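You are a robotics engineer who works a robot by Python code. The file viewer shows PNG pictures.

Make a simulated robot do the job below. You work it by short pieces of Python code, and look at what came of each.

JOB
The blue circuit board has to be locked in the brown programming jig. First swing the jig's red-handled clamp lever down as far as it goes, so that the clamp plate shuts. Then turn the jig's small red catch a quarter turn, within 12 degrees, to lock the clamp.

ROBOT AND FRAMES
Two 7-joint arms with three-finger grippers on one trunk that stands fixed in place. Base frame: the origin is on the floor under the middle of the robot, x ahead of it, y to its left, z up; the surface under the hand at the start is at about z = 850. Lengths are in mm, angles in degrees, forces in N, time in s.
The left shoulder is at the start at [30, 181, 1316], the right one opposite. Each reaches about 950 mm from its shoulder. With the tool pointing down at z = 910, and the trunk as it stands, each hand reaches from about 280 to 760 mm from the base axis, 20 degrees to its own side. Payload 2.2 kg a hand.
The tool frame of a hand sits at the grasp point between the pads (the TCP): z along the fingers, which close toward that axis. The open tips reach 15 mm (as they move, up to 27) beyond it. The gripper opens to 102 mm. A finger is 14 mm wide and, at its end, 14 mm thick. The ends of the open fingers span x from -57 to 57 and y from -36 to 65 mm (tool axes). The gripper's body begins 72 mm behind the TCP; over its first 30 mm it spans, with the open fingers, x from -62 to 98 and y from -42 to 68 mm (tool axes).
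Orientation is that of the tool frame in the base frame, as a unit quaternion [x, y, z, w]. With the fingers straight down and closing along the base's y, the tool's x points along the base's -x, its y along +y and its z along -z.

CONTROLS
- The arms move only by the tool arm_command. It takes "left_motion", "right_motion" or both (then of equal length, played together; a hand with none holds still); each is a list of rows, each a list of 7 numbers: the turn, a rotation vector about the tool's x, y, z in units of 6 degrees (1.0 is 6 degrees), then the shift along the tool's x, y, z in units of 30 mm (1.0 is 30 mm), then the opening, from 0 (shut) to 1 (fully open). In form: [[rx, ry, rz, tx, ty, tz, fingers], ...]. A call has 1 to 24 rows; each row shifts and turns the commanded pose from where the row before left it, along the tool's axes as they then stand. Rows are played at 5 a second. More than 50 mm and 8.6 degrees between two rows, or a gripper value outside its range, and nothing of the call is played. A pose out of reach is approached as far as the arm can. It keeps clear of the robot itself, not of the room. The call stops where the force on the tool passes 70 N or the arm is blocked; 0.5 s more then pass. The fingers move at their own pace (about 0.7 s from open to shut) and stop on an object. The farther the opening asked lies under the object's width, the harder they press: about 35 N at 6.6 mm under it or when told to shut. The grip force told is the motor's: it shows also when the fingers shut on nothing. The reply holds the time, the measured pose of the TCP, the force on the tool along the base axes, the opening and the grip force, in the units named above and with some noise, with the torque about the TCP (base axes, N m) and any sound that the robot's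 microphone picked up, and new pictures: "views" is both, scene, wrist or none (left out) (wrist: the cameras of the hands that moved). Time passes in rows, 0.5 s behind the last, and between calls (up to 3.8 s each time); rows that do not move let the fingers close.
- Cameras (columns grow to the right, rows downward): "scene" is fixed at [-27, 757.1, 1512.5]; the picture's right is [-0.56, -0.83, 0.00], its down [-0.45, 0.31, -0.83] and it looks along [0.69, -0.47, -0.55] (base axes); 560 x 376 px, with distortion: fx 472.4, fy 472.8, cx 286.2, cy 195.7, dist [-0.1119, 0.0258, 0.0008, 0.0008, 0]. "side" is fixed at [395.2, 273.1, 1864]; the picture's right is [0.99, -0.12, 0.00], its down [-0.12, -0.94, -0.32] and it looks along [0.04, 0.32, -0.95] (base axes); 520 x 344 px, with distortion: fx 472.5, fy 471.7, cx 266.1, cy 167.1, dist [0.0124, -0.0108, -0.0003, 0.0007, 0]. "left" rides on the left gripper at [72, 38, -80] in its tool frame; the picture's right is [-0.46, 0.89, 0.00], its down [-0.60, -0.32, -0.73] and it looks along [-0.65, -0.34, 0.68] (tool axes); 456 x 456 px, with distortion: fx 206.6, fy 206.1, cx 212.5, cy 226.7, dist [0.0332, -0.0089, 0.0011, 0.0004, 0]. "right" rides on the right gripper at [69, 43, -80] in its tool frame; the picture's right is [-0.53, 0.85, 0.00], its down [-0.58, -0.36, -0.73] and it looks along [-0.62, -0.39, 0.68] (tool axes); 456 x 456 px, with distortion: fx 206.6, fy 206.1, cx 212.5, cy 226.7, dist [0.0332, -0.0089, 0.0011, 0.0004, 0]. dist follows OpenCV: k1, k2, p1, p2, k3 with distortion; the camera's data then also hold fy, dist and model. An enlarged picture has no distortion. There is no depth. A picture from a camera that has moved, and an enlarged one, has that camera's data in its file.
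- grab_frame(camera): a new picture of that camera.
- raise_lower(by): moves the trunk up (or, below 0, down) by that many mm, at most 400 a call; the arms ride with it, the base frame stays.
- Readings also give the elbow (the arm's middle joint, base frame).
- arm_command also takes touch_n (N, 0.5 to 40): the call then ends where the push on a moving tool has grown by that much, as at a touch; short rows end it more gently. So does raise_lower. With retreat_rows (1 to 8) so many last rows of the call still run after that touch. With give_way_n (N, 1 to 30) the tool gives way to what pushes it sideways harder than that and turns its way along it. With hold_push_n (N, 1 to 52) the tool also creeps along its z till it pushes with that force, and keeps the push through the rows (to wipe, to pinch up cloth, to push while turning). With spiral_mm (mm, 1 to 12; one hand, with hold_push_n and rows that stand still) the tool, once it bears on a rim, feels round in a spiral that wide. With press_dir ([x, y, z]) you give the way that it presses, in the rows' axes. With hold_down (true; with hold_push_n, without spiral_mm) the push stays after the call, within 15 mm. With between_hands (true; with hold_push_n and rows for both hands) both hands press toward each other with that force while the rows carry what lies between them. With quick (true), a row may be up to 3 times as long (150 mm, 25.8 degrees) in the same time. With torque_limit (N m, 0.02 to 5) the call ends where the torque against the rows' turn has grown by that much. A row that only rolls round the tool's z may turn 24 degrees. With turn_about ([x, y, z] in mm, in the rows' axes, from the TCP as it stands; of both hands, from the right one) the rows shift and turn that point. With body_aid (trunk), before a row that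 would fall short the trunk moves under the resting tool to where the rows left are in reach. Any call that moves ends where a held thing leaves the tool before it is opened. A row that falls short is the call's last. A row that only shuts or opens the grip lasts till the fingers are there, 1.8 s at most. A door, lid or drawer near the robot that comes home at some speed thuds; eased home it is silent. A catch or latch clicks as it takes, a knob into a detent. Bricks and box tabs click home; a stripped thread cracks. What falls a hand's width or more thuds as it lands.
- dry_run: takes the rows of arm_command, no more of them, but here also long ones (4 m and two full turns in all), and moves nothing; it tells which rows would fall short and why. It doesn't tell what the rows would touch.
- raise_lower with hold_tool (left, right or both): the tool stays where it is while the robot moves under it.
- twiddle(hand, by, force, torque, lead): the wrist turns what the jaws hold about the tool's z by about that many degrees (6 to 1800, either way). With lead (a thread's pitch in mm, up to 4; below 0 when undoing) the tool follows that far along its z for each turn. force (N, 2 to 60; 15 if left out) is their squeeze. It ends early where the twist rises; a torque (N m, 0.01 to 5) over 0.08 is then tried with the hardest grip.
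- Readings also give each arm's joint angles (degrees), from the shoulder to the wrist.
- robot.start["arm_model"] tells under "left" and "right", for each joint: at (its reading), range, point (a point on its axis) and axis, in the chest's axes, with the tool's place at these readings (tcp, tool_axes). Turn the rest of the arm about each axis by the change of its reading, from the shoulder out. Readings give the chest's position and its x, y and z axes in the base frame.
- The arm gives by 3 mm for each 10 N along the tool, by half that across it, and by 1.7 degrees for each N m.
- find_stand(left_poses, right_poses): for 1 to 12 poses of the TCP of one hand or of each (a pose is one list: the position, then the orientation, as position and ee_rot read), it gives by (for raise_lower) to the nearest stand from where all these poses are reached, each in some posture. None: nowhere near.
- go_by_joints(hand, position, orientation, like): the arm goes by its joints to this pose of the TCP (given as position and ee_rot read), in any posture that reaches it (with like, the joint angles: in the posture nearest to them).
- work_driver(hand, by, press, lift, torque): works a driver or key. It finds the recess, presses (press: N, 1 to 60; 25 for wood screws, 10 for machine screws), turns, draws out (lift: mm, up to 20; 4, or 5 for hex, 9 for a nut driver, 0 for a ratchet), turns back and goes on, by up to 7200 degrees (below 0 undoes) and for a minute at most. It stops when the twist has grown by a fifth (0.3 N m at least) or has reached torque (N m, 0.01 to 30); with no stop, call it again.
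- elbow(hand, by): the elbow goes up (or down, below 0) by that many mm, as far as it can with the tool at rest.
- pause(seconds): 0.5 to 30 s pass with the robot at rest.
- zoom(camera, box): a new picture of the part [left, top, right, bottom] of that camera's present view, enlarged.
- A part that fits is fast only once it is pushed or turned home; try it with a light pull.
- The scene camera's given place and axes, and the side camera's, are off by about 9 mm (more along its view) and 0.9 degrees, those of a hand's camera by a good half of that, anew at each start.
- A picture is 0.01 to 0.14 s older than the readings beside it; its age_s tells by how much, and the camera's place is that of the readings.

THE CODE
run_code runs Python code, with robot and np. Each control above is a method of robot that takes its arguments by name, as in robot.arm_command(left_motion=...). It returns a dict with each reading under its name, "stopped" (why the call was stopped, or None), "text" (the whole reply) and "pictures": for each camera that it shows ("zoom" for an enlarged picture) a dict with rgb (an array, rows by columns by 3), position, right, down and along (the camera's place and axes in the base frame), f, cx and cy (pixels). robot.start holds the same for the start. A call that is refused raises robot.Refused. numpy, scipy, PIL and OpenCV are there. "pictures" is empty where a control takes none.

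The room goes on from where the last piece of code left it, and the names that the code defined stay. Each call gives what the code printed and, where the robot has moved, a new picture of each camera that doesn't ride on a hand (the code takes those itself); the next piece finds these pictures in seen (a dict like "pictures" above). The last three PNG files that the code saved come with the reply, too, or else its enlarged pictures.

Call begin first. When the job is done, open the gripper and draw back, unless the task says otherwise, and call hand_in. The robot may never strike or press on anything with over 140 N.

Request:
begin()

```text
The code runs in /workdir/runs/start0.
clock: 0.0
left_position: [334.5, 500.8, 1270.8]
left_ee_rot: [-0.001, 1.0, 0.0, -0.001]
left_wrist_force: [-0.3, -0.1, 0.4]
left_torque: [-0.01, 0.02, 0.02]
left_opening: 100.2
left_gripper_force: 0.0
left_joint angles: [37.7, -1.1, 3.9, 108.1, -18.7, 57.9, -29.3]
left_elbow: [66.7, 330.9, 1657.2]
right_position: [487.3, 91.3, 1257.7]
right_ee_rot: [0.0, 1.0, -0.001, -0.001]
right_wrist_force: [-0.1, -0.2, 1.1]
right_torque: [0.01, -0.01, 0.0]
right_opening: 99.7
right_gripper_force: 0.0
right_joint angles: [-34.6, 32.7, 12.8, 84.3, -18.5, 63.0, 44.9]
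right_elbow: [242.3, -133.1, 1612.9]
trunk travel left (down, up): [-400.0, 140.0]
chest position: [2.6, 2.5, 1314.5]
chest axes: [[1.0, 0.0, -0.0024], [0.0, 1.0, -0.0018], [0.0024, 0.0018, 1.0]]
at 0 s; pictures: scene, side
```

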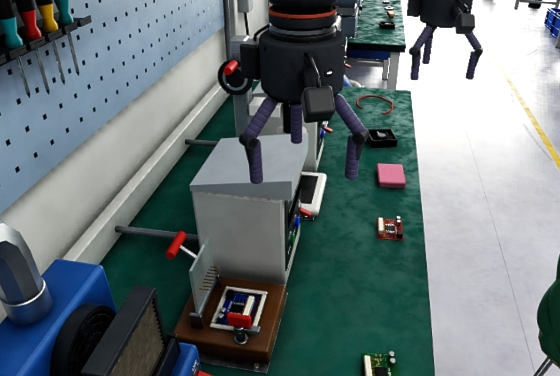

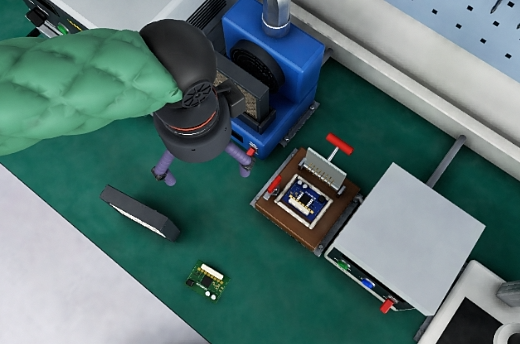

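```python
print(robot.start.keys())
for k,v in robot.start['pictures'].items():
    print(k,{a:b for a,b in v.items() if a!='rgb'})
from PIL import Image
z1=robot.zoom(camera='side',box=[240,120,380,260])
Image.fromarray(z1['pictures']['zoom']['rgb']).save('a.png')
z2=robot.zoom(camera='scene',box=[150,220,300,376])
Image.fromarray(z2['pictures']['zoom']['rgb']).save('b.png')
l=robot.grab_frame(camera='left')
Image.fromarray(l['pictures']['left']['rgb']).save('c.png')
print(z1['text'],z2['text'],l['text'])
for z in (z1,z2):
    print({a:b for a,b in z['pictures']['zoom'].items() if a!='rgb'})
print(robot.start['arm_model'])
```

```text
dict_keys(['stopped', 'text', 'clock', 'left_position', 'left_ee_rot', 'left_wrist_force', 'left_torque', 'left_opening', 'left_gripper_force', 'left_joint angles', 'left_elbow', 'right_position', 'right_ee_rot', 'right_wrist_force', 'right_torque', 'right_opening', 'right_gripper_force', 'right_joint angles', 'right_elbow', 'trunk travel left (down, up)', 'chest position', 'chest axes', 'pictures', 'arm_model'])
scene {'position': array([ -27. ,  757.1, 1512.5]), 'right': array([-0.5631, -0.8264,  0.    ]), 'down': array([-0.4549,  0.31  , -0.8349]), 'along': array([ 0.6899, -0.4701, -0.5504]), 'f': 472.4, 'cx': 286.2, 'cy': 195.7, 'fy': 472.8, 'dist': array([-0.1119,  0.0258,  0.0008,  0.0008,  0.    ]), 'model': 'radial', 'age_s': 0.075}
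right {'position': array([ 417.8,  135.4, 1337.8]), 'right': array([ 5.347e-01,  8.450e-01, -8.000e-04]), 'down': array([ 0.5776, -0.3648,  0.7303]), 'along': array([ 0.6169, -0.3909, -0.6831]), 'f': 206.6, 'cx': 212.5, 'cy': 226.7, 'fy': 206.1, 'dist': array([ 0.0332, -0.0089,  0.0011,  0.0004,  0.    ]), 'model': 'radial', 'age_s': 0.048}
left {'position': array([ 260.6,  537.2, 1351.9]), 'right': array([ 4.650e-01,  8.853e-01, -6.000e-04]), 'down': array([ 0.6053, -0.3175,  0.7299]), 'along': array([ 0.646 , -0.3397, -0.6836]), 'f': 206.6, 'cx': 212.5, 'cy': 226.7, 'fy': 206.1, 'dist': array([ 0.0332, -0.0089,  0.0011,  0.0004,  0.    ]), 'model': 'radial', 'age_s': 0.037}
side {'position': array([ 395.2,  273.1, 1864. ]), 'right': array([ 0.9925, -0.1224,  0.    ]), 'down': array([-0.1161, -0.9409, -0.3182]), 'along': array([ 0.039 ,  0.3158, -0.948 ]), 'f': 472.5, 'cx': 266.1, 'cy': 167.1, 'fy': 471.7, 'dist': array([ 0.0124, -0.0108, -0.0003,  0.0007,  0.    ]), 'model': 'radial', 'age_s': 0.13}
2.47 times; it has an f, cx and cy of its own 2.34 times; it has an f, cx and cy of its own taken
{'position': array([ 395.2,  273.1, 1864. ]), 'right': array([ 0.9925, -0.1224,  0.    ]), 'down': array([-0.1161, -0.9409, -0.3182]), 'along': array([ 0.039 ,  0.3158, -0.948 ]), 'f': 1167.8, 'cx': 151.6, 'cy': 116.6, 'age_s': 0.13}
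{'position': array([ -27. ,  757.1, 1512.5]), 'right': array([-0.5631, -0.8264,  0.    ]), 'down': array([-0.4549,  0.31  , -0.8349]), 'along': array([ 0.6899, -0.4701, -0.5504]), 'f': 1105.5, 'cx': 427.1, 'cy': -56.9, 'age_s': 0.075}
{'left': {'at': [37.74, -1.1, 3.89, 108.06, -18.65, 57.87, -29.33], 'range': [[-129.0, 129.0], [-84.0, 118.0], [-26.0, 95.0], [2.0, 147.0], [-164.0, 164.0], [-115.0, 115.0], [-172.0, 172.0]], 'point': [[27.2, 121.7, -155.7], [26.8, 178.9, 1.7], [23.5, 240.7, 178.4], [60.4, 330.9, 342.7], [152.9, 396.9, 314.9], [326.9, 494.7, 190.9], [327.1, 494.9, 120.9]], 'axis': [[-0.0023, 0.3412, 0.94], [-0.6114, 0.7434, -0.2713], [-0.6114, 0.7434, -0.2713], [-0.6114, 0.7434, -0.2713], [-0.7404, -0.4162, 0.5279], [-0.4899, 0.8718, 0.0003], [-0.0039, -0.0025, 1.0]], 'slides': [False, False, False, False, False, False, False], 'tcp': [327.7, 495.3, -37.6], 'tool_axes': [[-1.0, -0.0001, -0.0039], [-0.0001, 1.0, 0.0025], [0.0039, 0.0025, -1.0]]}, 'right': {'at': [-34.64, 32.72, 12.82, 84.28, -18.46, 63.04, 44.91], 'range': [[-129.0, 129.0], [-84.0, 118.0], [-26.0, 95.0], [2.0, 147.0], [-164.0, 164.0], [-115.0, 115.0], [-172.0, 172.0]], 'point': [[27.2, -125.9, -156.2], [26.8, -183.6, 1.1], [109.7, -183.9, 169.0], [241.2, -134.2, 298.3], [331.1, -61.5, 280.8], [479.9, 86.7, 175.2], [480.1, 86.9, 105.2]], 'axis': [[0.0023, 0.3446, -0.9388], [-0.5692, 0.7723, 0.2821], [-0.5692, 0.7723, 0.2821], [-0.5692, 0.7723, 0.2821], [0.6329, 0.6305, -0.4493], [-0.7061, 0.7081, -0.0008], [0.0039, 0.0027, -1.0]], 'slides': [False, False, False, False, False, False, False], 'tcp': [480.8, 87.3, -53.3], 'tool_axes': [[-1.0, -0.0002, -0.0039], [-0.0002, 1.0, 0.0027], [0.0039, 0.0027, -1.0]]}}
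at 0 s; pictures: a.png, b.png, c.png
```

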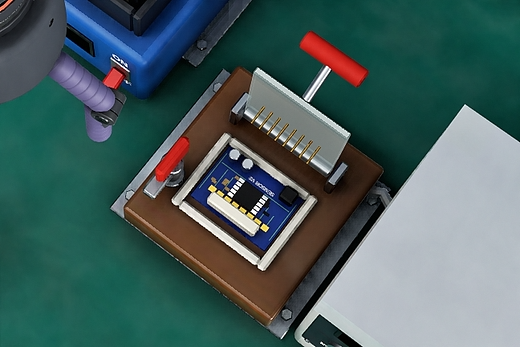

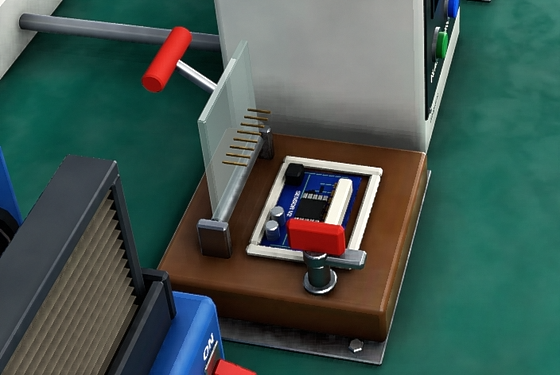

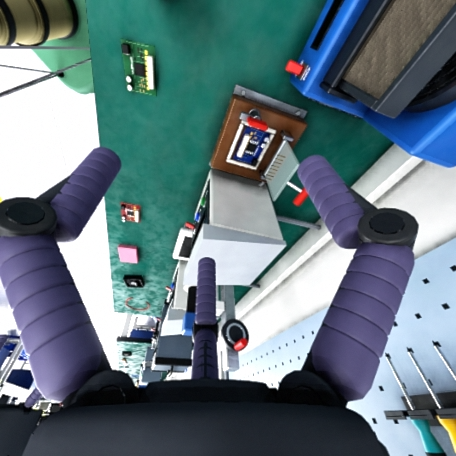

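```python
import cv2
from scipy.spatial.transform import Rotation as R
def ray(cam,u,v):
    fy=cam.get('fy',cam['f'])
    if 'dist' in cam and cam['dist'] is not None:
        K=np.array([[cam['f'],0,cam['cx']],[0,fy,cam['cy']],[0,0,1]])
        p=cv2.undistortPoints(np.array([[[u,v]]],float),K,np.array(cam['dist'],float))[0,0]
    else:
        p=((u-cam['cx'])/cam['f'],(v-cam['cy'])/fy)
    d=p[0]*np.array(cam['right'])+p[1]*np.array(cam['down'])+np.array(cam['along'])
    return np.array(cam['position'],float),d/np.linalg.norm(d)
def proj(cam,P):
    d=np.array(P,float)-cam['position']
    x,y,z=d@cam['right'],d@cam['down'],d@cam['along']
    x/=z;y/=z
    if 'dist' in cam and cam['dist'] is not None:
        k1,k2,p1,p2,k3=cam['dist'];r2=x*x+y*y
        f=1+k1*r2+k2*r2*r2+k3*r2**3
        x,y=x*f+2*p1*x*y+p2*(r2+2*x*x),y*f+p1*(r2+2*y*y)+2*p2*x*y
    return np.array([cam['f']*x+cam['cx'],cam.get('fy',cam['f'])*y+cam['cy']])
def tri(obs):
    A=np.zeros((3,3));b=np.zeros(3);rs=[]
    for c,u,v in obs:
        o,d=ray(c,u,v);M=np.eye(3)-np.outer(d,d);A+=M;b+=M@o;rs.append((o,M))
    P=np.linalg.solve(A,b)
    return P.round(1),[round(float(np.linalg.norm(M@(P-o))),1) for o,M in rs]
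def onz(c,u,v,z):
    o,d=ray(c,u,v);return (o+d*(z-o[2])/d[2]).round(1)
S=z1['pictures']['zoom'];C=z2['pictures']['zoom'];L=l['pictures']['left']
print('handle',tri([(S,334,59),(C,167,59)]),tri([(S,334,59),(C,167,59),(L,301,197)]))
print('handle end left',tri([(S,305,41),(C,155,82)]))
print('catch top',tri([(S,172,157),(C,316,224)]))
print('catch base',tri([(S,172,178),(C,320,281)]))
print('post L',tri([(S,239,104),(C,213,224)]))
print('post R',tri([(S,338,173),(C,265,130)]))
print('jig corner',tri([(S,125,207),(C,388,316)]))
print('jig corner',tri([(S,270,320),(C,426,153)]))
print('nest',tri([(S,173,201),(C,358,272)]),tri([(S,263,267),(C,382,169)]),tri([(S,314,198),(C,287,157)]),tri([(S,226,135),(C,248,255)]))
a=robot.zoom(camera='side',box=[260,130,360,230]);Image.fromarray(a['pictures']['zoom']['rgb']).save('a.png')
b=robot.zoom(camera='scene',box=[190,270,290,360]);Image.fromarray(b['pictures']['zoom']['rgb']).save('b.png')
c=robot.zoom(camera='left',box=[200,80,330,210]);Image.fromarray(c['pictures']['zoom']['rgb']).save('c.png')
```

```text
handle (array([ 570.5,  575.6, 1026.1]), [6.6, 6.6]) (array([ 571. ,  574. , 1026.9]), [7.4, 6.3, 3.0])
handle end left (array([ 550.6,  592.5, 1027.5]), [6.6, 6.6])
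catch top (array([440.7, 535. , 953.6]), [6.2, 6.2])
catch base (array([441.9, 534.2, 894.7]), [5.6, 5.6])
post L (array([505.1, 582.8, 924.9]), [6.2, 6.2])
post R (array([575.8, 510.1, 922.5]), [10.1, 10.1])
jig corner (array([396.1, 511.9, 891.3]), [9.4, 9.4])
jig corner (array([505.8, 403. , 893.9]), [6.8, 6.8])
nest (array([437.2, 510.8, 894.7]), [9.7, 9.7]) (array([505.4, 445.4, 901.1]), [7.8, 7.8]) (array([558.1, 499. , 900.6]), [7.2, 7.2]) (array([492.8, 565.8, 894. ]), [7.0, 7.0])
at 0 s; pictures: a.png, b.png, c.png
```

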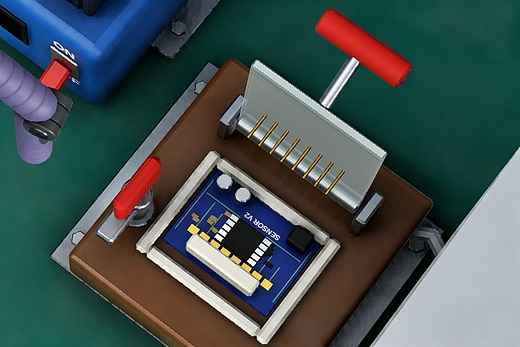

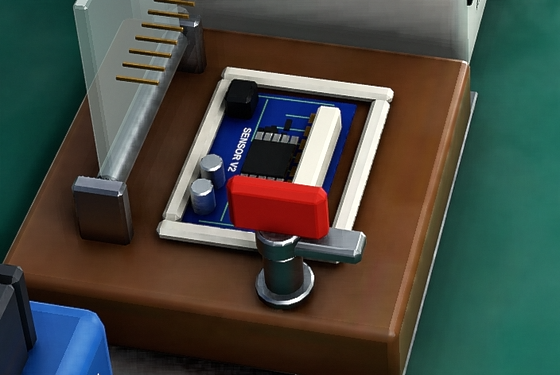

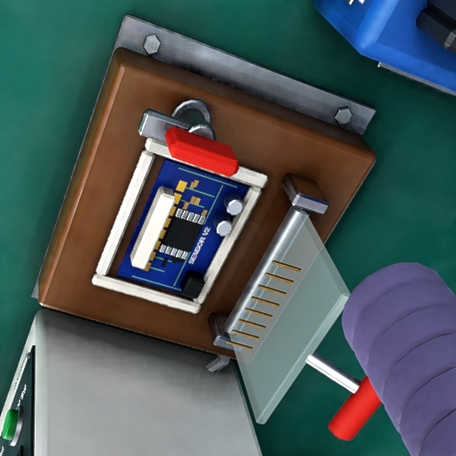

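```python
st={}
def upd(r):
    for k,v in r.items():
        if k not in('pictures',): st[k]=v
    return r
upd(robot.start)
def pose(h):
    return np.array(st[h+'_position'],float),R.from_quat(st[h+'_ee_rot'])
def down(yaw):
    # tool pointing down; yaw 0: tool x = -X, tool y=+Y ; yaw about base z
    return R.from_euler('z',yaw,degrees=True)*R.from_quat([0,1,0,0])
def rows_path(p0,r0,wps,op):
    rows=[];p,r=p0,r0
    for (q,s) in wps:
        rv=(r.inv()*s).as_rotvec(degrees=True)/6
        t=r.inv().apply(q-p)/30
        rows.append([*map(float,rv),*map(float,t),float(op)])
        p,r=q,s
    return rows
def interp(p0,r0,p1,r1,step=30,astep=6,n=None):
    d=np.linalg.norm(p1-p0);rv=(r0.inv()*r1).as_rotvec();a=np.degrees(np.linalg.norm(rv))
    if n is None:n=max(1,int(np.ceil(max(d/step,a/astep))))
    return [(p0+(p1-p0)*i/n,r0*R.from_rotvec(rv*i/n)) for i in range(1,n+1)]
OP={'left':1.0,'right':1.0}
def brief(r,h):
    p,rr=pose(h)
    print(h,'pos',p,'x',rr.apply([1,0,0]).round(3),'z',rr.apply([0,0,1]).round(3),'F',r.get(h+'_wrist_force'),'T',r.get(h+'_torque'),'open',r.get(h+'_opening'),'gf',r.get(h+'_gripper_force'),'stopped',r.get('stopped'),'t',r.get('clock'))
def move(h,p1,r1=None,op=None,step=30,astep=6,dry=False,verbose=True,**kw):
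    p0,r0=pose(h);p1=np.array(p1,float)
    if r1 is None:r1=r0
    if op is None:op=OP[h]
    rows=rows_path(p0,r0,interp(p0,r0,p1,r1,step,astep),op)
    if dry:
        r=robot.dry_run(**{h+'_motion':rows[:24]});print(r['text']);return r
    OP[h]=op
    for i in range(0,len(rows),24):
        r=upd(robot.arm_command(**{h+'_motion':rows[i:i+24]},**kw))
        if r['stopped']:break
    if verbose:brief(r,h)
    return r
shots={}
def snap(h,name,box=None):
    if box is None:
        r=robot.grab_frame(camera=h);c=r['pictures'][h]
    else:
        r=robot.zoom(camera=h,box=box);c=r['pictures']['zoom']
    if h in('left','right'):
        c['tool']=pose(h)
    shots[name]=c
    Image.fromarray(c['rgb']).save(name+'.png')
    return c
U=np.array([0.7071,-0.7071,0]);V=np.array([0.7071,0.7071,0]);Z=np.array([0,0,1.])
for nm,o in [('grey box corner',[(robot.start['pictures']['side'],391,163),(robot.start['pictures']['scene'],191,185)]),('grey front',[(robot.start['pictures']['side'],335,247),(robot.start['pictures']['scene'],291,198)])]:
    print(nm,tri(o))
move('left',[400,450,1150],down(0),dry=True)
```

```text
grey box corner (array([ 640.9,  509. , 1081.5]), [6.4, 6.4])
grey front (array([ 521.6,  379.3, 1070.2]), [5.0, 5.0])
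every row is in reach
at 0 s; pictures: scene, side
```

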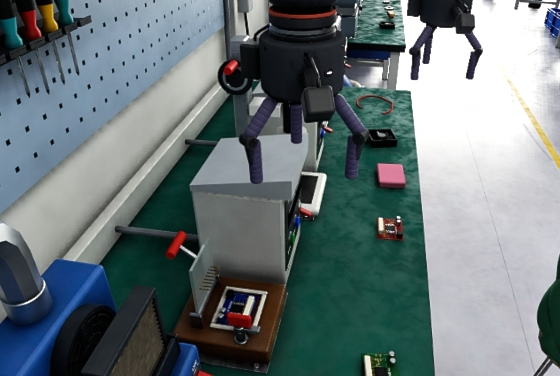

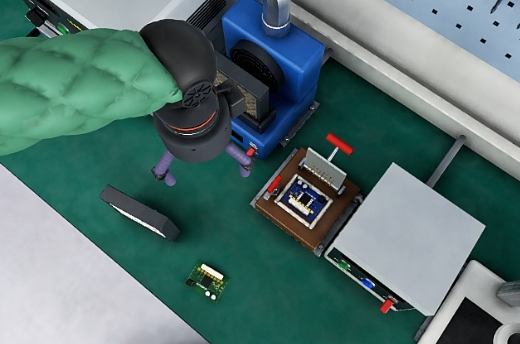

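```python
move('left',[420,450,1150],down(72.8))
c=snap('left','v1');print({a:b for a,b in c.items() if a!='rgb'})
print(st['left_joint angles'],st['left_elbow'])
p=proj(c,[490,500,930]);print(p)
snap('left','v1z',[int(p[0]-75),int(p[1]-65),int(p[0]+75),int(p[1]+85)])
```

```text
left pos [ 417.4  448.7 1154.4] x [-0.296 -0.955 -0.   ] z [ 0.003 -0.    -1.   ] F [-0.5, -0.4, -0.8] T [-0.03, 0.02, 0.0] open 100.2 gf 0.0 stopped None t 4.1
{'position': array([ 358.3,  390.4, 1233.8]), 'right': array([-0.7076,  0.7066, -0.0016]), 'down': array([0.4803, 0.4825, 0.7325]), 'along': array([ 0.5184,  0.5174, -0.6809]), 'f': 206.6, 'cx': 212.5, 'cy': 226.7, 'fy': 206.1, 'dist': array([ 0.0332, -0.0089,  0.0011,  0.0004,  0.    ]), 'model': 'radial', 'age_s': 0.042, 'tool': (array([ 417.4,  448.7, 1154.4]), Rotation.from_matrix(array([[-2.96472057e-01, -9.55037432e-01,  2.79690620e-03],
                            [-9.55041433e-01,  2.96472057e-01, -4.24137421e-04],
                            [-4.24137421e-04, -2.79690620e-03, -9.99995999e-01]])))}
[30.4, 10.6, 14.2, 102.9, -24.8, 44.3, 59.0] [157.1, 368.1, 1608.5]
[202.98185912 160.46799503]
at 4 s; pictures: scene, side, v1.png, v1z.png
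```

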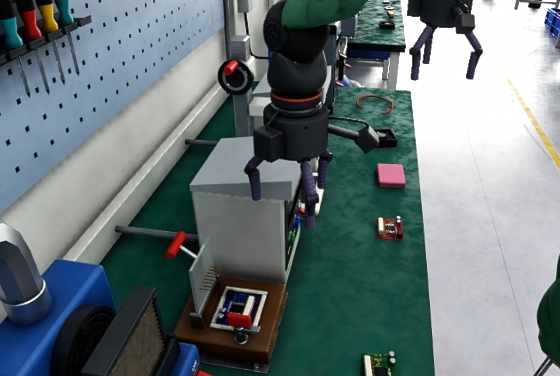

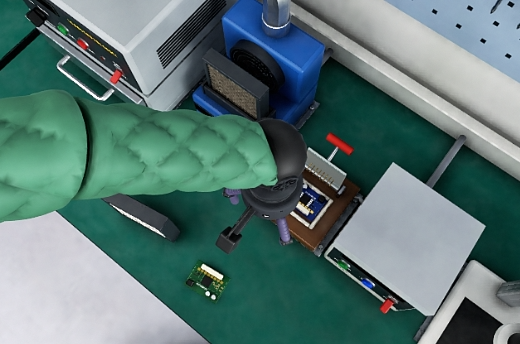

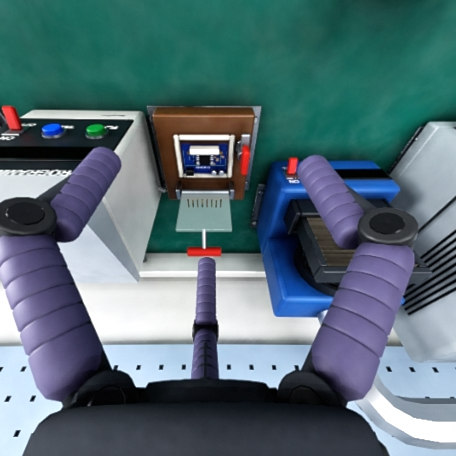

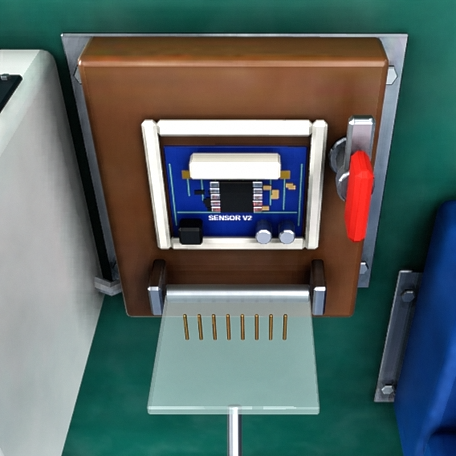

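```python
def zsnap(h,name,P,half):
    c=robot.grab_frame(camera=h)['pictures'][h]
    p=proj(c,P)
    x0=int(np.clip(p[0]-half,0,456-2*half));y0=int(np.clip(p[1]-half,0,456-2*half))
    return snap(h,name,[x0,y0,x0+2*half,y0+2*half])
zsnap('left','v1z',[505,515,950],85)
move('left',[385,405,1040],down(72.8))
zsnap('left','v2z',[505,515,950],85)
move('left',[430,450,1150],down(72.8))
move('left',[485,535,1150],down(72.8))
zsnap('left','v3z',[505,515,950],100)
```

```text
left pos [ 384.2  405.  1041.3] x [-0.294 -0.956  0.003] z [-0.    -0.003 -1.   ] F [0.5, 0.3, 0.5] T [0.01, -0.05, 0.02] open 100.2 gf 0.1 stopped None t 5.7
left pos [ 433.2  449.7 1148.2] x [-0.296 -0.955  0.001] z [ 0.001 -0.002 -1.   ] F [-0.4, 0.6, -0.3] T [0.01, -0.02, 0.0] open 100.2 gf 0.0 stopped None t 7.2
left pos [ 484.3  534.9 1148.9] x [-0.298 -0.955 -0.004] z [-0.004  0.005 -1.   ] F [0.5, 0.4, 0.3] T [0.0, 0.0, 0.0] open 100.2 gf 0.0 stopped None t 8.6
at 9 s; pictures: scene, side, v1z.png, v2z.png, v3z.png
```

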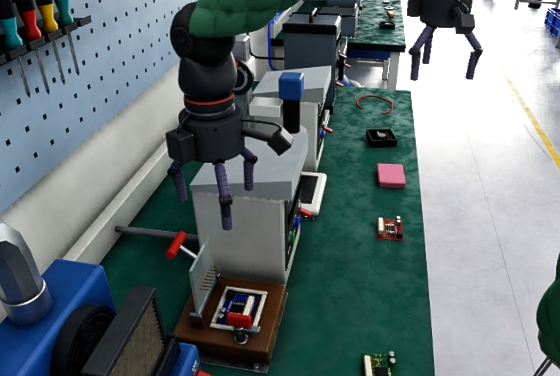

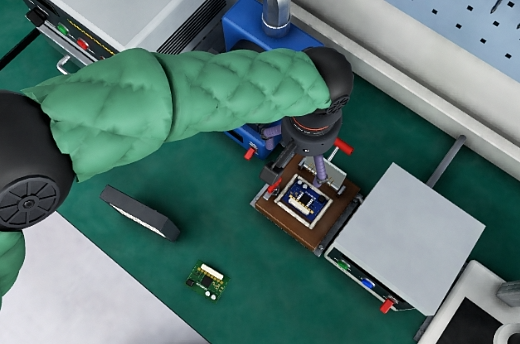

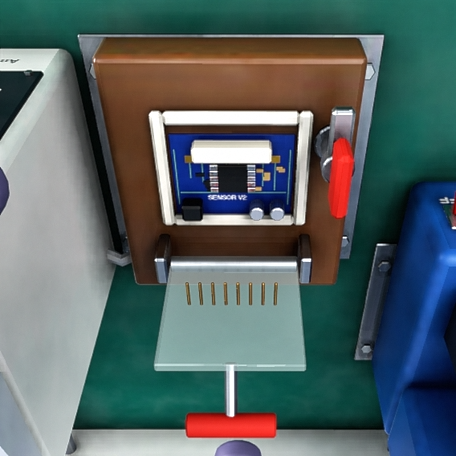

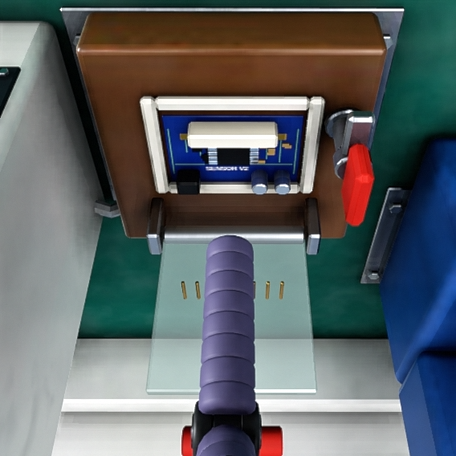

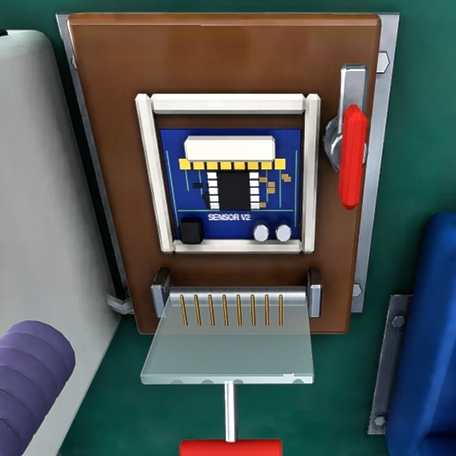

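```python
def big(name,box,s=4,out='big.png'):
    im=Image.fromarray(shots[name]['rgb']).crop(box);im=im.resize((im.width*s,im.height*s),Image.BICUBIC);im.save(out)
A,B,C3=shots['v1z'],shots['v2z'],shots['v3z']
def uv(P):
    P=np.array(P);return np.array([P@U,P@V,P[2]]).round(1)
def T(nm,*obs):
    P,e=tri(obs);print(nm,P,'uvz',uv(P),e);return P
T('plate tipR',(A,155,370),(B,147,392),(C3,141,382))
T('plate tipL',(A,305,370),(B,316,393),(C3,313,381))
T('handle endR',(A,186,425),(B,182,441),(C3,180,451))
T('handle endL',(A,276,425),(B,282,441),(C3,282,451))
T('rod top',(A,231,414),(C3,231,440))
T('rod base',(A,231,366),(C3,229,382))
T('postR top',(A,161,271),(B,154,243),(C3,159,303))
T('postL top',(A,305,271),(B,312,243),(C3,315,303))
T('bar tip',(A,343,111),(B,361,118),(C3,353,67))
T('knob front top',(A,344,152),(B,364,176),(C3,355,110))
T('knob back top',(A,340,215),(B,357,222),(C3,351,204))
T('nest FR',(A,150,112),(B,141,98),(C3,136,95))
T('nest FL',(A,312,112),(B,324,98),(C3,319,95))
T('nest BR',(A,164,225),(B,158,193),(C3,162,253))
T('nest BL',(A,305,224),(B,312,193),(C3,314,253))
T('board FR',(A,169,134),(B,163,116),(C3,159,129))
T('board FL',(A,296,134),(B,305,116),(C3,303,129))
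T('cap1',(A,257,213),(B,260,188),(C3,261,233))
T('cap2',(A,277,213),(B,283,188),(C3,284,233))
T('body FR',(A,94,62),(B,78,52),(C3,69,15))
T('body FL',(A,366,62),(B,386,52),(C3,380,15))
T('body BR',(A,136,284),(B,127,237),(C3,138,333))
T('body BL',(A,336,284),(B,344,237),(C3,349,333))
T('pin1 base',(A,189,304),(B,185,298),(C3,186,325))
T('pin1 tip',(A,187,283),(B,183,282),(C3,181,295))
T('screw',(A,367,349),(B,374,276),(C3,380,420))
print('pad',uv(onz(C3,185,164,900)),uv(onz(C3,280,164,900)))
```

```text
plate tipR [ 573.5  522.2 1014.8] uvz [  36.3  774.8 1014.8] [0.9, 0.8, 1.3]
plate tipL [ 510.5  584.6 1014.9] uvz [ -52.4  774.3 1014.9] [0.8, 0.4, 0.8]
handle endR [ 586.8  558.8 1028.5] uvz [  19.8  810.1 1028.5] [1.0, 0.8, 1.2]
handle endL [ 547.9  598.9 1027.9] uvz [ -36.1  810.9 1027.9] [0.9, 0.4, 0.7]
rod top [ 562.5  574.  1026.1] uvz [  -8.1  803.6 1026.1] [0.6, 0.6]
rod base [ 543.7  555.4 1010.4] uvz [  -8.3  777.2 1010.4] [0.8, 0.8]
postR top [578.4 517.3 922. ] uvz [ 43.2 774.8 922. ] [0.6, 0.7, 1.1]
postL top [507.2 589.4 921. ] uvz [-58.1 775.4 921. ] [0.7, 0.1, 0.6]
bar tip [417.3 517.1 926.6] uvz [-70.6 660.7 926.6] [0.8, 0.4, 1.1]
knob front top [426.  525.  952.4] uvz [-70.  672.5 952.4] [0.9, 0.7, 1.2]
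knob back top [451.2 553.5 951.6] uvz [-72.3 710.4 951.6] [0.5, 0.7, 1.2]
nest FR [505.3 447.9 897.4] uvz [ 40.6 674.  897.4] [0.7, 0.4, 1.0]
nest FL [436.4 516.8 897. ] uvz [-56.9 674.  897. ] [0.6, 0.5, 1.1]
nest BR [560.6 503.  899.5] uvz [ 40.7 752.1 899.5] [0.4, 0.9, 1.2]
nest BL [491.1 572.7 898.6] uvz [-57.7 752.2 898.6] [0.9, 0.1, 0.9]
board FR [508.7 464.9 895.9] uvz [ 31.  688.4 895.9] [0.7, 0.7, 1.4]
board FL [452.7 521.1 895.3] uvz [-48.4 688.6 895.3] [0.4, 0.2, 0.6]
cap1 [504.9 538.8 906.6] uvz [-24.  738.  906.6] [0.7, 0.3, 1.0]
cap2 [495.1 548.7 906.4] uvz [-37.9 738.1 906.4] [0.3, 0.4, 0.7]
body FR [503.9 408.2 896.9] uvz [ 67.7 644.9 896.9] [1.4, 0.7, 0.7]
body FL [395.9 516.  896.6] uvz [-84.9 644.8 896.6] [1.6, 0.8, 1.1]
body BR [622.7 523.2 893.3] uvz [ 70.4 810.3 893.3] [0.6, 0.9, 1.4]
body BL [512.4 635.2 891.6] uvz [-86.8 811.5 891.6] [0.6, 0.2, 0.5]
pin1 base [557.8 530.1 963.2] uvz [ 19.6 769.3 963.2] [0.4, 0.4, 0.7]
pin1 tip [545.6 517.9 962.9] uvz [ 19.6 752.  962.9] [0.6, 0.5, 1.0]
screw [554.7 739.  862.8] uvz [-130.3  914.8  862.8] [1.2, 0.3, 1.1]
pad [ 19.7 703.9 900. ] [-34.9 703.9 900. ]
at 9 s; pictures: none, as the robot has not moved
```

```python
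ps=[]
for i in range(5):
    r=upd(robot.pause(seconds=0.5));ps.append(r['left_position']+r['left_ee_rot'] if isinstance(r['left_position'],list) else np.r_[r['left_position'],r['left_ee_rot']])
print(np.array(ps))
print(r['text'])
cs=[robot.grab_frame(camera='left') for i in range(3)]
print(cs[0].keys())
for c in cs: print(c['pictures']['left']['position'],c['pictures']['left']['along'])
P0=robot.start['pictures']
print('fume top',uv(onz(P0['side'],323,48,1050)))
sh=shots['v1']
T('fume back top corner',(P0['side'],323,46),(sh,277,314))
T('fume filter corner',(P0['side'],264,98),(P0['scene'],153,288))
T('fume switch',(P0['side'],251,152),(sh,293,164))
T('grey top front',(P0['side'],335,247),(P0['scene'],291,198))
```

```text
[[ 4.8450e+02  5.3500e+02  1.1487e+03 -5.9300e-01  8.0600e-01  3.0000e-03
   0.0000e+00]
 [ 4.8450e+02  5.3490e+02  1.1488e+03 -5.9300e-01  8.0600e-01  4.0000e-03
   1.0000e-03]
 [ 4.8440e+02  5.3490e+02  1.1488e+03 -5.9300e-01  8.0600e-01  4.0000e-03
   1.0000e-03]
 [ 4.8440e+02  5.3490e+02  1.1488e+03 -5.9300e-01  8.0600e-01  4.0000e-03
   1.0000e-03]
 [ 4.8440e+02  5.3490e+02  1.1488e+03 -5.9300e-01  8.0600e-01  4.0000e-03
   1.0000e-03]]
clock: 11.1
left_position: [484.4, 534.9, 1148.8]
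left_ee_rot: [-0.593, 0.806, 0.004, 0.001]
left_wrist_force: [1.1, -0.5, -0.5]
left_mean force: [0.05, 0.13, -0.16]
left_torque: [0.02, 0.0, -0.03]
left_opening: 100.2
left_gripper_force: 0.0
left_joint angles: [34.1, 25.5, 9.3, 81.6, -21.1, 53.7, 49.7]
left_elbow: [213.1, 400.3, 1557.5]
right_position: [487.2, 91.3, 1257.5]
right_ee_rot: [0.0, 1.0, -0.001, -0.001]
right_wrist_force: [0.8, 0.3, 0.0]
right_mean force: [0.16, 0.0, 0.16]
right_torque: [0.01, -0.01, 0.01]
right_opening: 99.7
right_gripper_force: 0.1
right_joint angles: [-34.7, 32.6, 12.9, 84.4, -18.5, 63.0, 45.0]
right_elbow: [245.8, -134.8, 1613.8]
trunk travel left (down, up): [-400.0, 140.0]
chest position: [3.6, 2.3, 1315.4]
chest axes: [[1.0, 0.0, -0.003], [0.0, 1.0, -0.002], [0.003, 0.002, 1.0]]
dict_keys(['stopped', 'text', 'taken', 'pictures'])
[ 426.   475.3 1228.5] [ 0.5144  0.5203 -0.6816]
[ 426.   475.3 1228.5] [ 0.5144  0.5203 -0.6816]
[ 426.   475.3 1228.5] [ 0.5144  0.5203 -0.6816]
fume top [-146.3  954.1 1050. ]
fume back top corner [ 561.6  763.6 1083.7] uvz [-142.8  937.  1083.7] [3.6, 3.6]
fume filter corner [ 435.5  658.7 1084.5] uvz [-157.8  773.7 1084.5] [7.6, 7.6]
fume switch [402.  642.  879.1] uvz [-169.7  738.2  879.1] [4.9, 4.9]
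grey top front [ 521.6  379.3 1070.2] uvz [ 100.6  637.  1070.2] [5.0, 5.0]
at 11 s; pictures: scene, side
```

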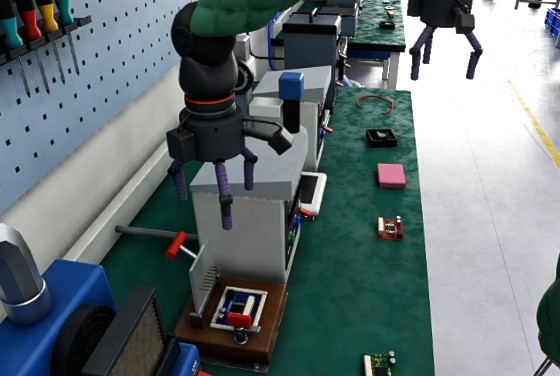

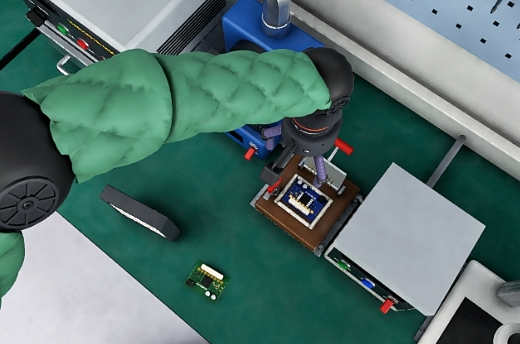

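```python
def W(u,v,z):return U*u+V*v+Z*z
move('left',W(-60,730,1140),down(-17.2))
upd(robot.pause(seconds=0.5))
zsnap('left','v4z',W(-8,735,950),90)
snap('left','v4')
move('left',W(20,690,1140),down(72.8))
move('left',W(20,690,1140),down(150))
upd(robot.pause(seconds=0.5))
zsnap('left','v5z',W(-8,735,950),95)
print(st['left_joint angles'])
```

```text
left pos [ 473.7  556.3 1141.5] x [-0.955  0.297  0.001] z [-0.003 -0.004 -1.   ] F [0.3, 0.0, 0.7] T [-0.03, 0.04, 0.02] open 100.2 gf 0.0 stopped None t 14.7
left pos [ 501.2  475.2 1138.9] x [-0.296 -0.955 -0.004] z [ 0.002  0.004 -1.   ] F [-0.6, 0.7, -0.4] T [0.04, -0.02, 0.02] open 100.2 gf 0.0 stopped None t 18.9
left pos [ 502.6  473.  1142.5] x [ 0.867 -0.499  0.001] z [ 0.002  0.001 -1.   ] F [-0.1, -0.6, 0.4] T [-0.02, -0.03, 0.02] open 100.2 gf 0.0 stopped None t 22.2
[28.2, 25.3, 8.7, 87.2, -22.8, 51.1, 135.1]
at 23 s; pictures: scene, side, v4z.png, v4.png, v5z.png
```

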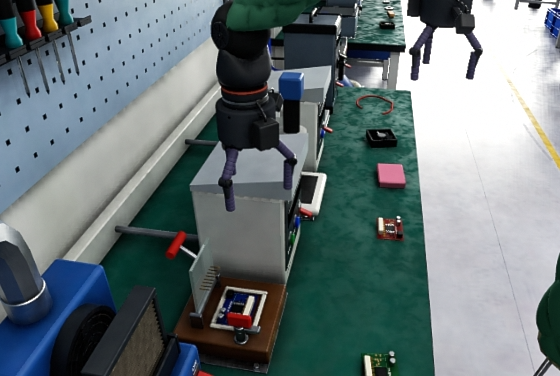

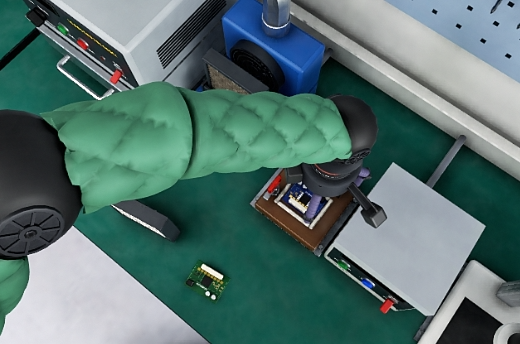

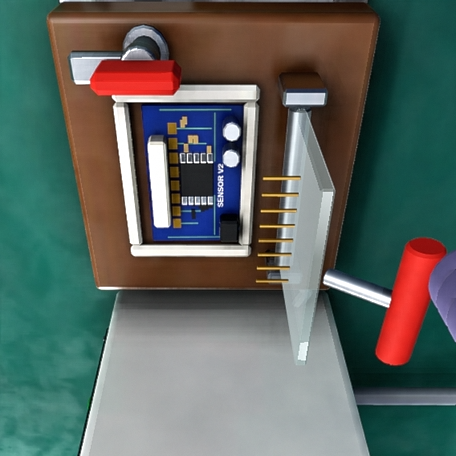

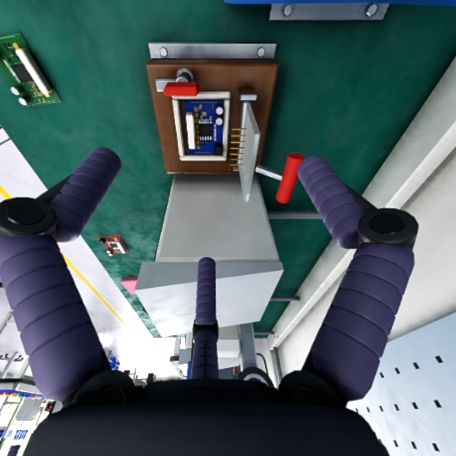

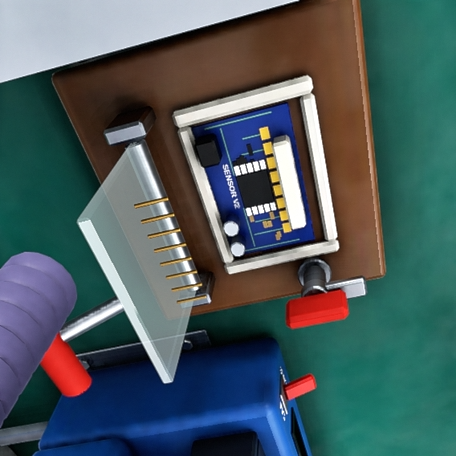

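```python
for n in ['v3z','v4z','v5z']:
    big(n,(0,0,456,456),2,n+'_b.png')
```

```text
at 23 s; pictures: v3z_b.png, v4z_b.png, v5z_b.png
```

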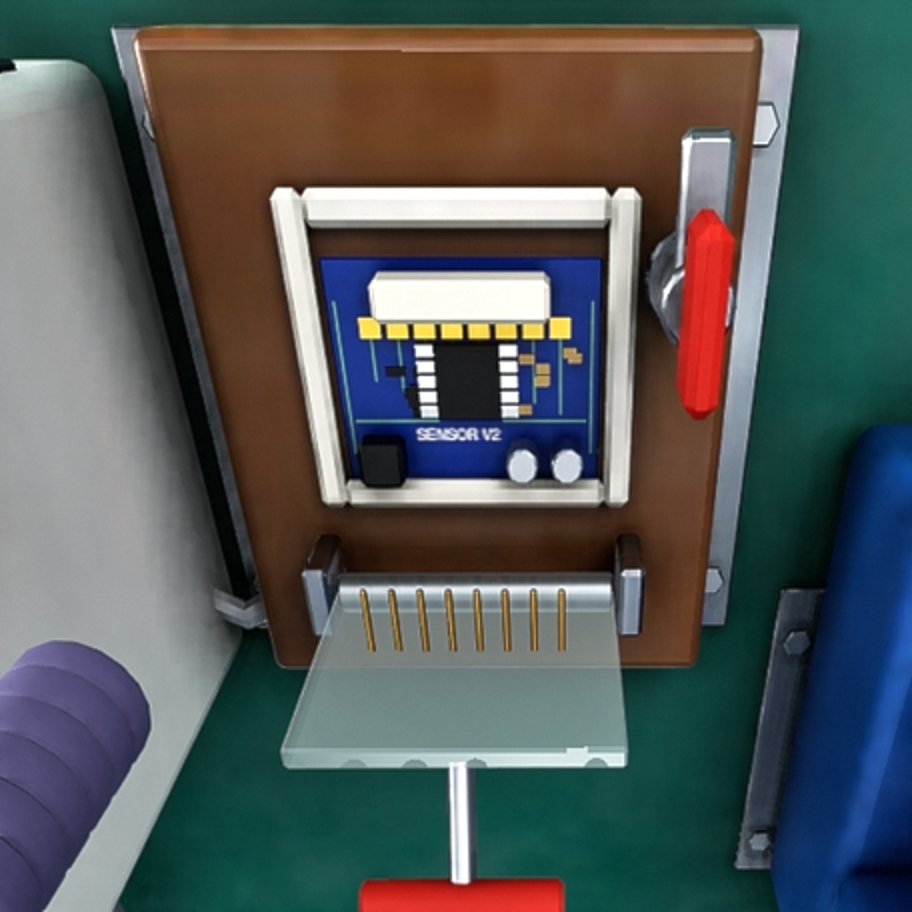

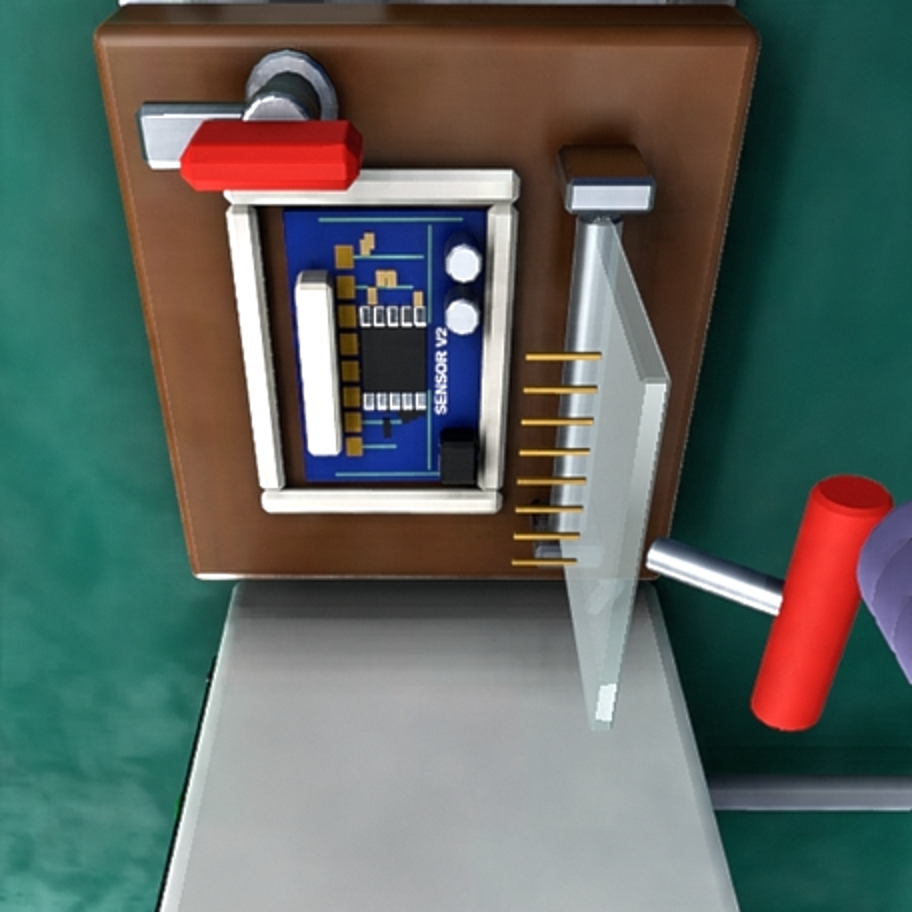

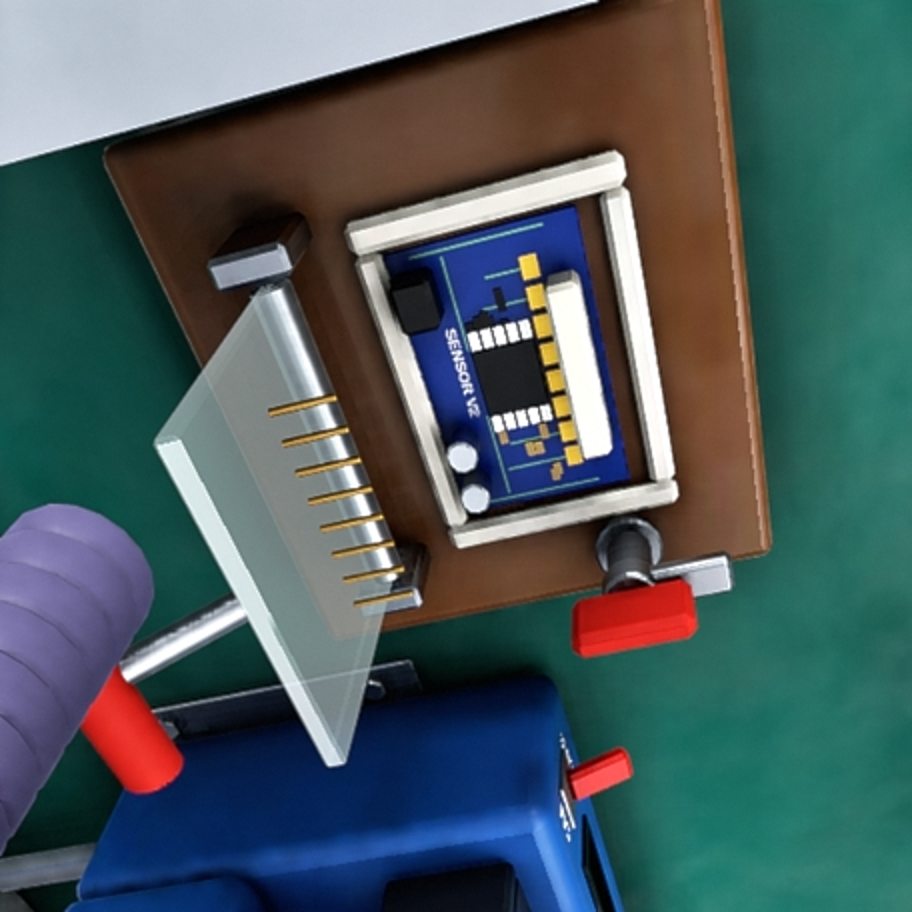

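```python
from scipy.optimize import least_squares
h2=lambda x,y:((x-0.5)/2,(y-0.5)/2)
obs={
'cap1':{'v1z':(257,213),'v2z':(260,188),'v3z':h2(522,466),'v4z':h2(461,316),'v5z':h2(462,457)},
'cap2':{'v1z':(277,213),'v2z':(283,188),'v3z':h2(567,466),'v4z':h2(463,263),'v5z':h2(475,498)},
'padR':{'v3z':h2(369,328),'v4z':h2(354,446),'v5z':h2(529,267)},
'padL':{'v3z':h2(560,328),'v4z':h2(344,257),'v5z':h2(573,455)},
'boardFR':{'v1z':(169,134),'v2z':(163,116),'v3z':h2(319,257),'v4z':h2(306,481),'v5z':h2(576,207)},
'boardFL':{'v1z':(296,134),'v2z':(305,116),'v3z':h2(602,258),'v4z':h2(283,209)},
'trR_back':{'v3z':h2(354,452),'v5z':h2(408,258)},
'trR_front':{'v3z':h2(334,301),'v4z':h2(335,474),'v5z':h2(542,224)},
'trL_front':{'v3z':h2(593,301),'v4z':h2(318,220),'v5z':h2(598,479)},
'trL_back':{'v3z':h2(591,452),'v4z':h2(462,219)},
'pinRtip':{'v1z':(187,283),'v2z':(183,282),'v3z':h2(363,590),'v4z':h2(512,563),'v5z':h2(336,398)},
'pinRbase':{'v1z':(189,304),'v2z':(185,298),'v3z':h2(372,650),'v4z':h2(576,562),'v5z':h2(270,412)},
'pinLtip':{'v1z':(276,283),'v2z':(282,282),'v3z':h2(562,590),'v4z':h2(526,357),'v5z':h2(412,594)},
'pinLbase':{'v1z':(275,304),'v2z':(281,298),'v3z':h2(562,650),'v4z':h2(601,356),'v5z':h2(355,604)},
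'postL':{'v1z':(305,271),'v2z':(312,243),'v3z':h2(630,602),'v4z':h2(610,197)},
'postR':{'v1z':(161,271),'v2z':(154,243),'v3z':h2(316,602),'v5z':h2(252,271)},
'knob':{'v1z':(341,184),'v2z':(362,199),'v3z':h2(710,320),'v4z':h2(270,164),'v5z':h2(636,635)},
'plateR':{'v3z':h2(284,759),'v4z':h2(603,725),'v5z':h2(168,442)},
'plateL':{'v3z':h2(626,759),'v4z':h2(656,381),'v5z':h2(336,763)},
'catchbase':{'v4z':h2(291,98),'v5z':h2(629,546)},
}
def corr(c,x):
    c=dict(c);Rc=np.array([c['right'],c['down'],c['along']]).T
    u_,s_,vt=np.linalg.svd(Rc);Rc=u_@vt
    c['position']=np.array(c['position'])+Rc@x[:3]
    Rn=Rc@R.from_rotvec(np.radians(x[3:6])).as_matrix()
    c['right'],c['down'],c['along']=Rn.T
    return c
names=list(obs)
def run_ba():
    names=list(obs)
    P0=np.array([tri([(shots[k],*p) for k,p in obs[n].items()])[0] for n in names])
    def res(x):
        cs={k:corr(shots[k],x[:6]) for k in set(k for n in names for k in obs[n])}
        P=x[6:].reshape(-1,3);r=[]
        for i,n in enumerate(names):
            for k,p in obs[n].items(): r+=list(proj(cs[k],P[i])-p)
        return np.r_[r,x[:3]/3,x[3:6]/0.4]
    s=least_squares(res,np.r_[np.zeros(6),P0.ravel()],loss='soft_l1')
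    print('cam',s.x[:6].round(2),'rms',np.sqrt(np.mean(s.fun**2)))
    cov=np.linalg.inv(s.jac.T@s.jac);print('sd',np.sqrt(np.diag(cov))[:9].round(2))
    P=s.x[6:].reshape(-1,3)
    for n,p in zip(names,P):print(n,uv(p))
    return s.x[:6],dict(zip(names,P))
XC,PT=run_ba()
```

```text
cam [ 4.46 -1.56 -2.16 -0.75 -0.44  0.35] rms 1.103649144968363
sd [0.96 2.84 2.71 0.22 0.18 0.08 0.46 0.42 4.14]
cap1 [-26.3 739.  910.5]
cap2 [-40.  739.3 910.3]
padR [ 16.6 705.6 901.4]
padL [-38.4 706.2 901.6]
boardFR [ 27.9 689.1 899.5]
boardFL [-50.4 690.2 898.1]
trR_back [ 26.5 737.9 901.5]
trR_front [ 25.8 699.  901.4]
trL_front [-47.8 699.9 902. ]
trL_back [-47.1 738.9 899.3]
pinRtip [ 17.3 752.5 966.3]
pinRbase [ 17.7 770.2 966.4]
pinLtip [-38.  753.2 966.1]
pinLbase [-37.9 770.9 966.2]
postL [-59.6 775.  926. ]
postR [ 40.4 772.9 928.1]
knob [-74.6 693.8 952.8]
plateR [  33.5  773.5 1016.8]
plateL [ -54.4  774.3 1017.9]
catchbase [-74.9 695.5 900.1]
at 23 s; pictures: none, as the robot has not moved
```

```python
CC={k:corr(shots[k],XC) for k in ['v1z','v2z','v3z','v4z','v5z','v4','v1']}
# jig axis
d=(PT['pinRtip']-PT['pinLtip'])+(PT['plateR']-PT['plateL'])+(PT['padR']-PT['padL'])+(PT['trR_front']-PT['trL_front'])
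print('U az',np.degrees(np.arctan2(d[1],d[0])),d)
def fitcyl(edges,x0,fixr=None):
    def res(x):
        o0=W(0,x[0],x[1]);rr=[]
        for k,p,sg in edges:
            o,dd=ray(CC[k],*p);n=np.cross(dd,U);n/=np.linalg.norm(n)
            rr.append(abs((o-o0)@n)-(fixr or x[2]))
        return rr
    s=least_squares(res,x0);print(s.x.round(1),np.round(s.fun,1))
fitcyl([('v3z',h2(470,574),1),('v1z',(232,257),1),('v2z',(190,230),1),('v4z',h2(579,230),1),('v4z',h2(568,370),1),('v5z',h2(292,282),1),('v5z',h2(385,520),1),('v5z',h2(262,315),1),('v4z',h2(620,240),1)],[774,918,6])
fitcyl([('v1z',(231,413),1),('v1z',(231,438),1),('v2z',(270,426),1),('v3z',h2(500,880),1),('v4z',h2(808,500),1),('v4z',h2(753,700),1),('v4z',h2(822,710),1),('v4z',h2(860,600),1),('v5z',h2(125,785),1),('v5z',h2(180,750),1),('v5z',h2(85,725),1)],[810,1030,8])
print('handle endL',uv(tri([(CC['v4z'],*h2(852,494)),(CC['v1z'],276,425),(CC['v2z'],282,441)])[0]))
print('handle endR',uv(tri([(CC['v4z'],*h2(786,712)),(CC['v1z'],186,425),(CC['v2z'],182,441)])[0]))
print('green board',uv(onz(P0['side'],207,283,860)),uv(onz(CC['v4'],25,70,860)))
print('black thing',uv(onz(P0['side'],175,235,880)),uv(onz(P0['side'],105,192,880)))
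def tilt(th):
    # tool x=-U, y=+V, z=down at th=0; leaning to the front (pointing +V) as th grows
    R0=R.from_matrix(np.array([-U,V,-Z]).T)
    return R.from_rotvec(U*np.radians(th))*R0
print(tilt(90).apply([0,0,1]),tilt(90).apply([0,1,0]))
HV,HZ,HU=774,919,-10.5
def arc(th,hv=811,hz=1031,off=(0,-5,-3),t0=0):
    hp=W(HU,HV,HZ);p=hp+R.from_rotvec(U*np.radians(th)).apply(W(HU,hv,hz)-hp)
    r=tilt(th+t0)
    return p+r.apply(off),r
for t in (0,45,90):print(uv(arc(t)[0]))
p0,r0=pose('left')
wps=[(W(-10,780,1150),down(90)),(W(-10,806,1120),tilt(0))]+[arc(t) for t in range(0,91,10)]
r=robot.dry_run(left_motion=rows_path(p0,r0,wps,0.5));print(r['text'])
```

```text
U az -45.64949757864847 [ 189.94102421 -194.29688222   -1.65853073]
[773.5 921.9   5.3] [ 1.3 -0.1 -0.8 -0.6 -0.9  1.  -0.1 -0.6  0.7]
[ 812.9 1031.6    7.8] [-0.3  0.1 -0.1  1.2 -0.1 -0.3 -0.  -0.   0.6 -0.4 -0.6]
handle endL [ -37.8  813.1 1031.4]
handle endR [  18.3  813.8 1030.8]
green board [-61.5 463.2 860. ] [-74.8 468.1 860. ]
black thing [-174.9  497.   880. ] [-355.9  474.4  880. ]
[ 7.07106781e-01  7.07106781e-01 -1.50640090e-05] [1.06518629e-05 1.06518629e-05 1.00000000e+00]
[ -10.5  806.  1034. ]
[ -10.5  715.3 1022.9]
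[-10.5 659.  951. ]
left hand would fall short: row 10, 11, 12 (row 10: joint 3, 5 at its end (1 is at the shoulder); short by 11.0 mm and 5.0 degrees; another posture of the arm reaches the last pose; with body_aid the robot looks for a place from which the rows are in reach)
at 23 s; pictures: scene, side
```

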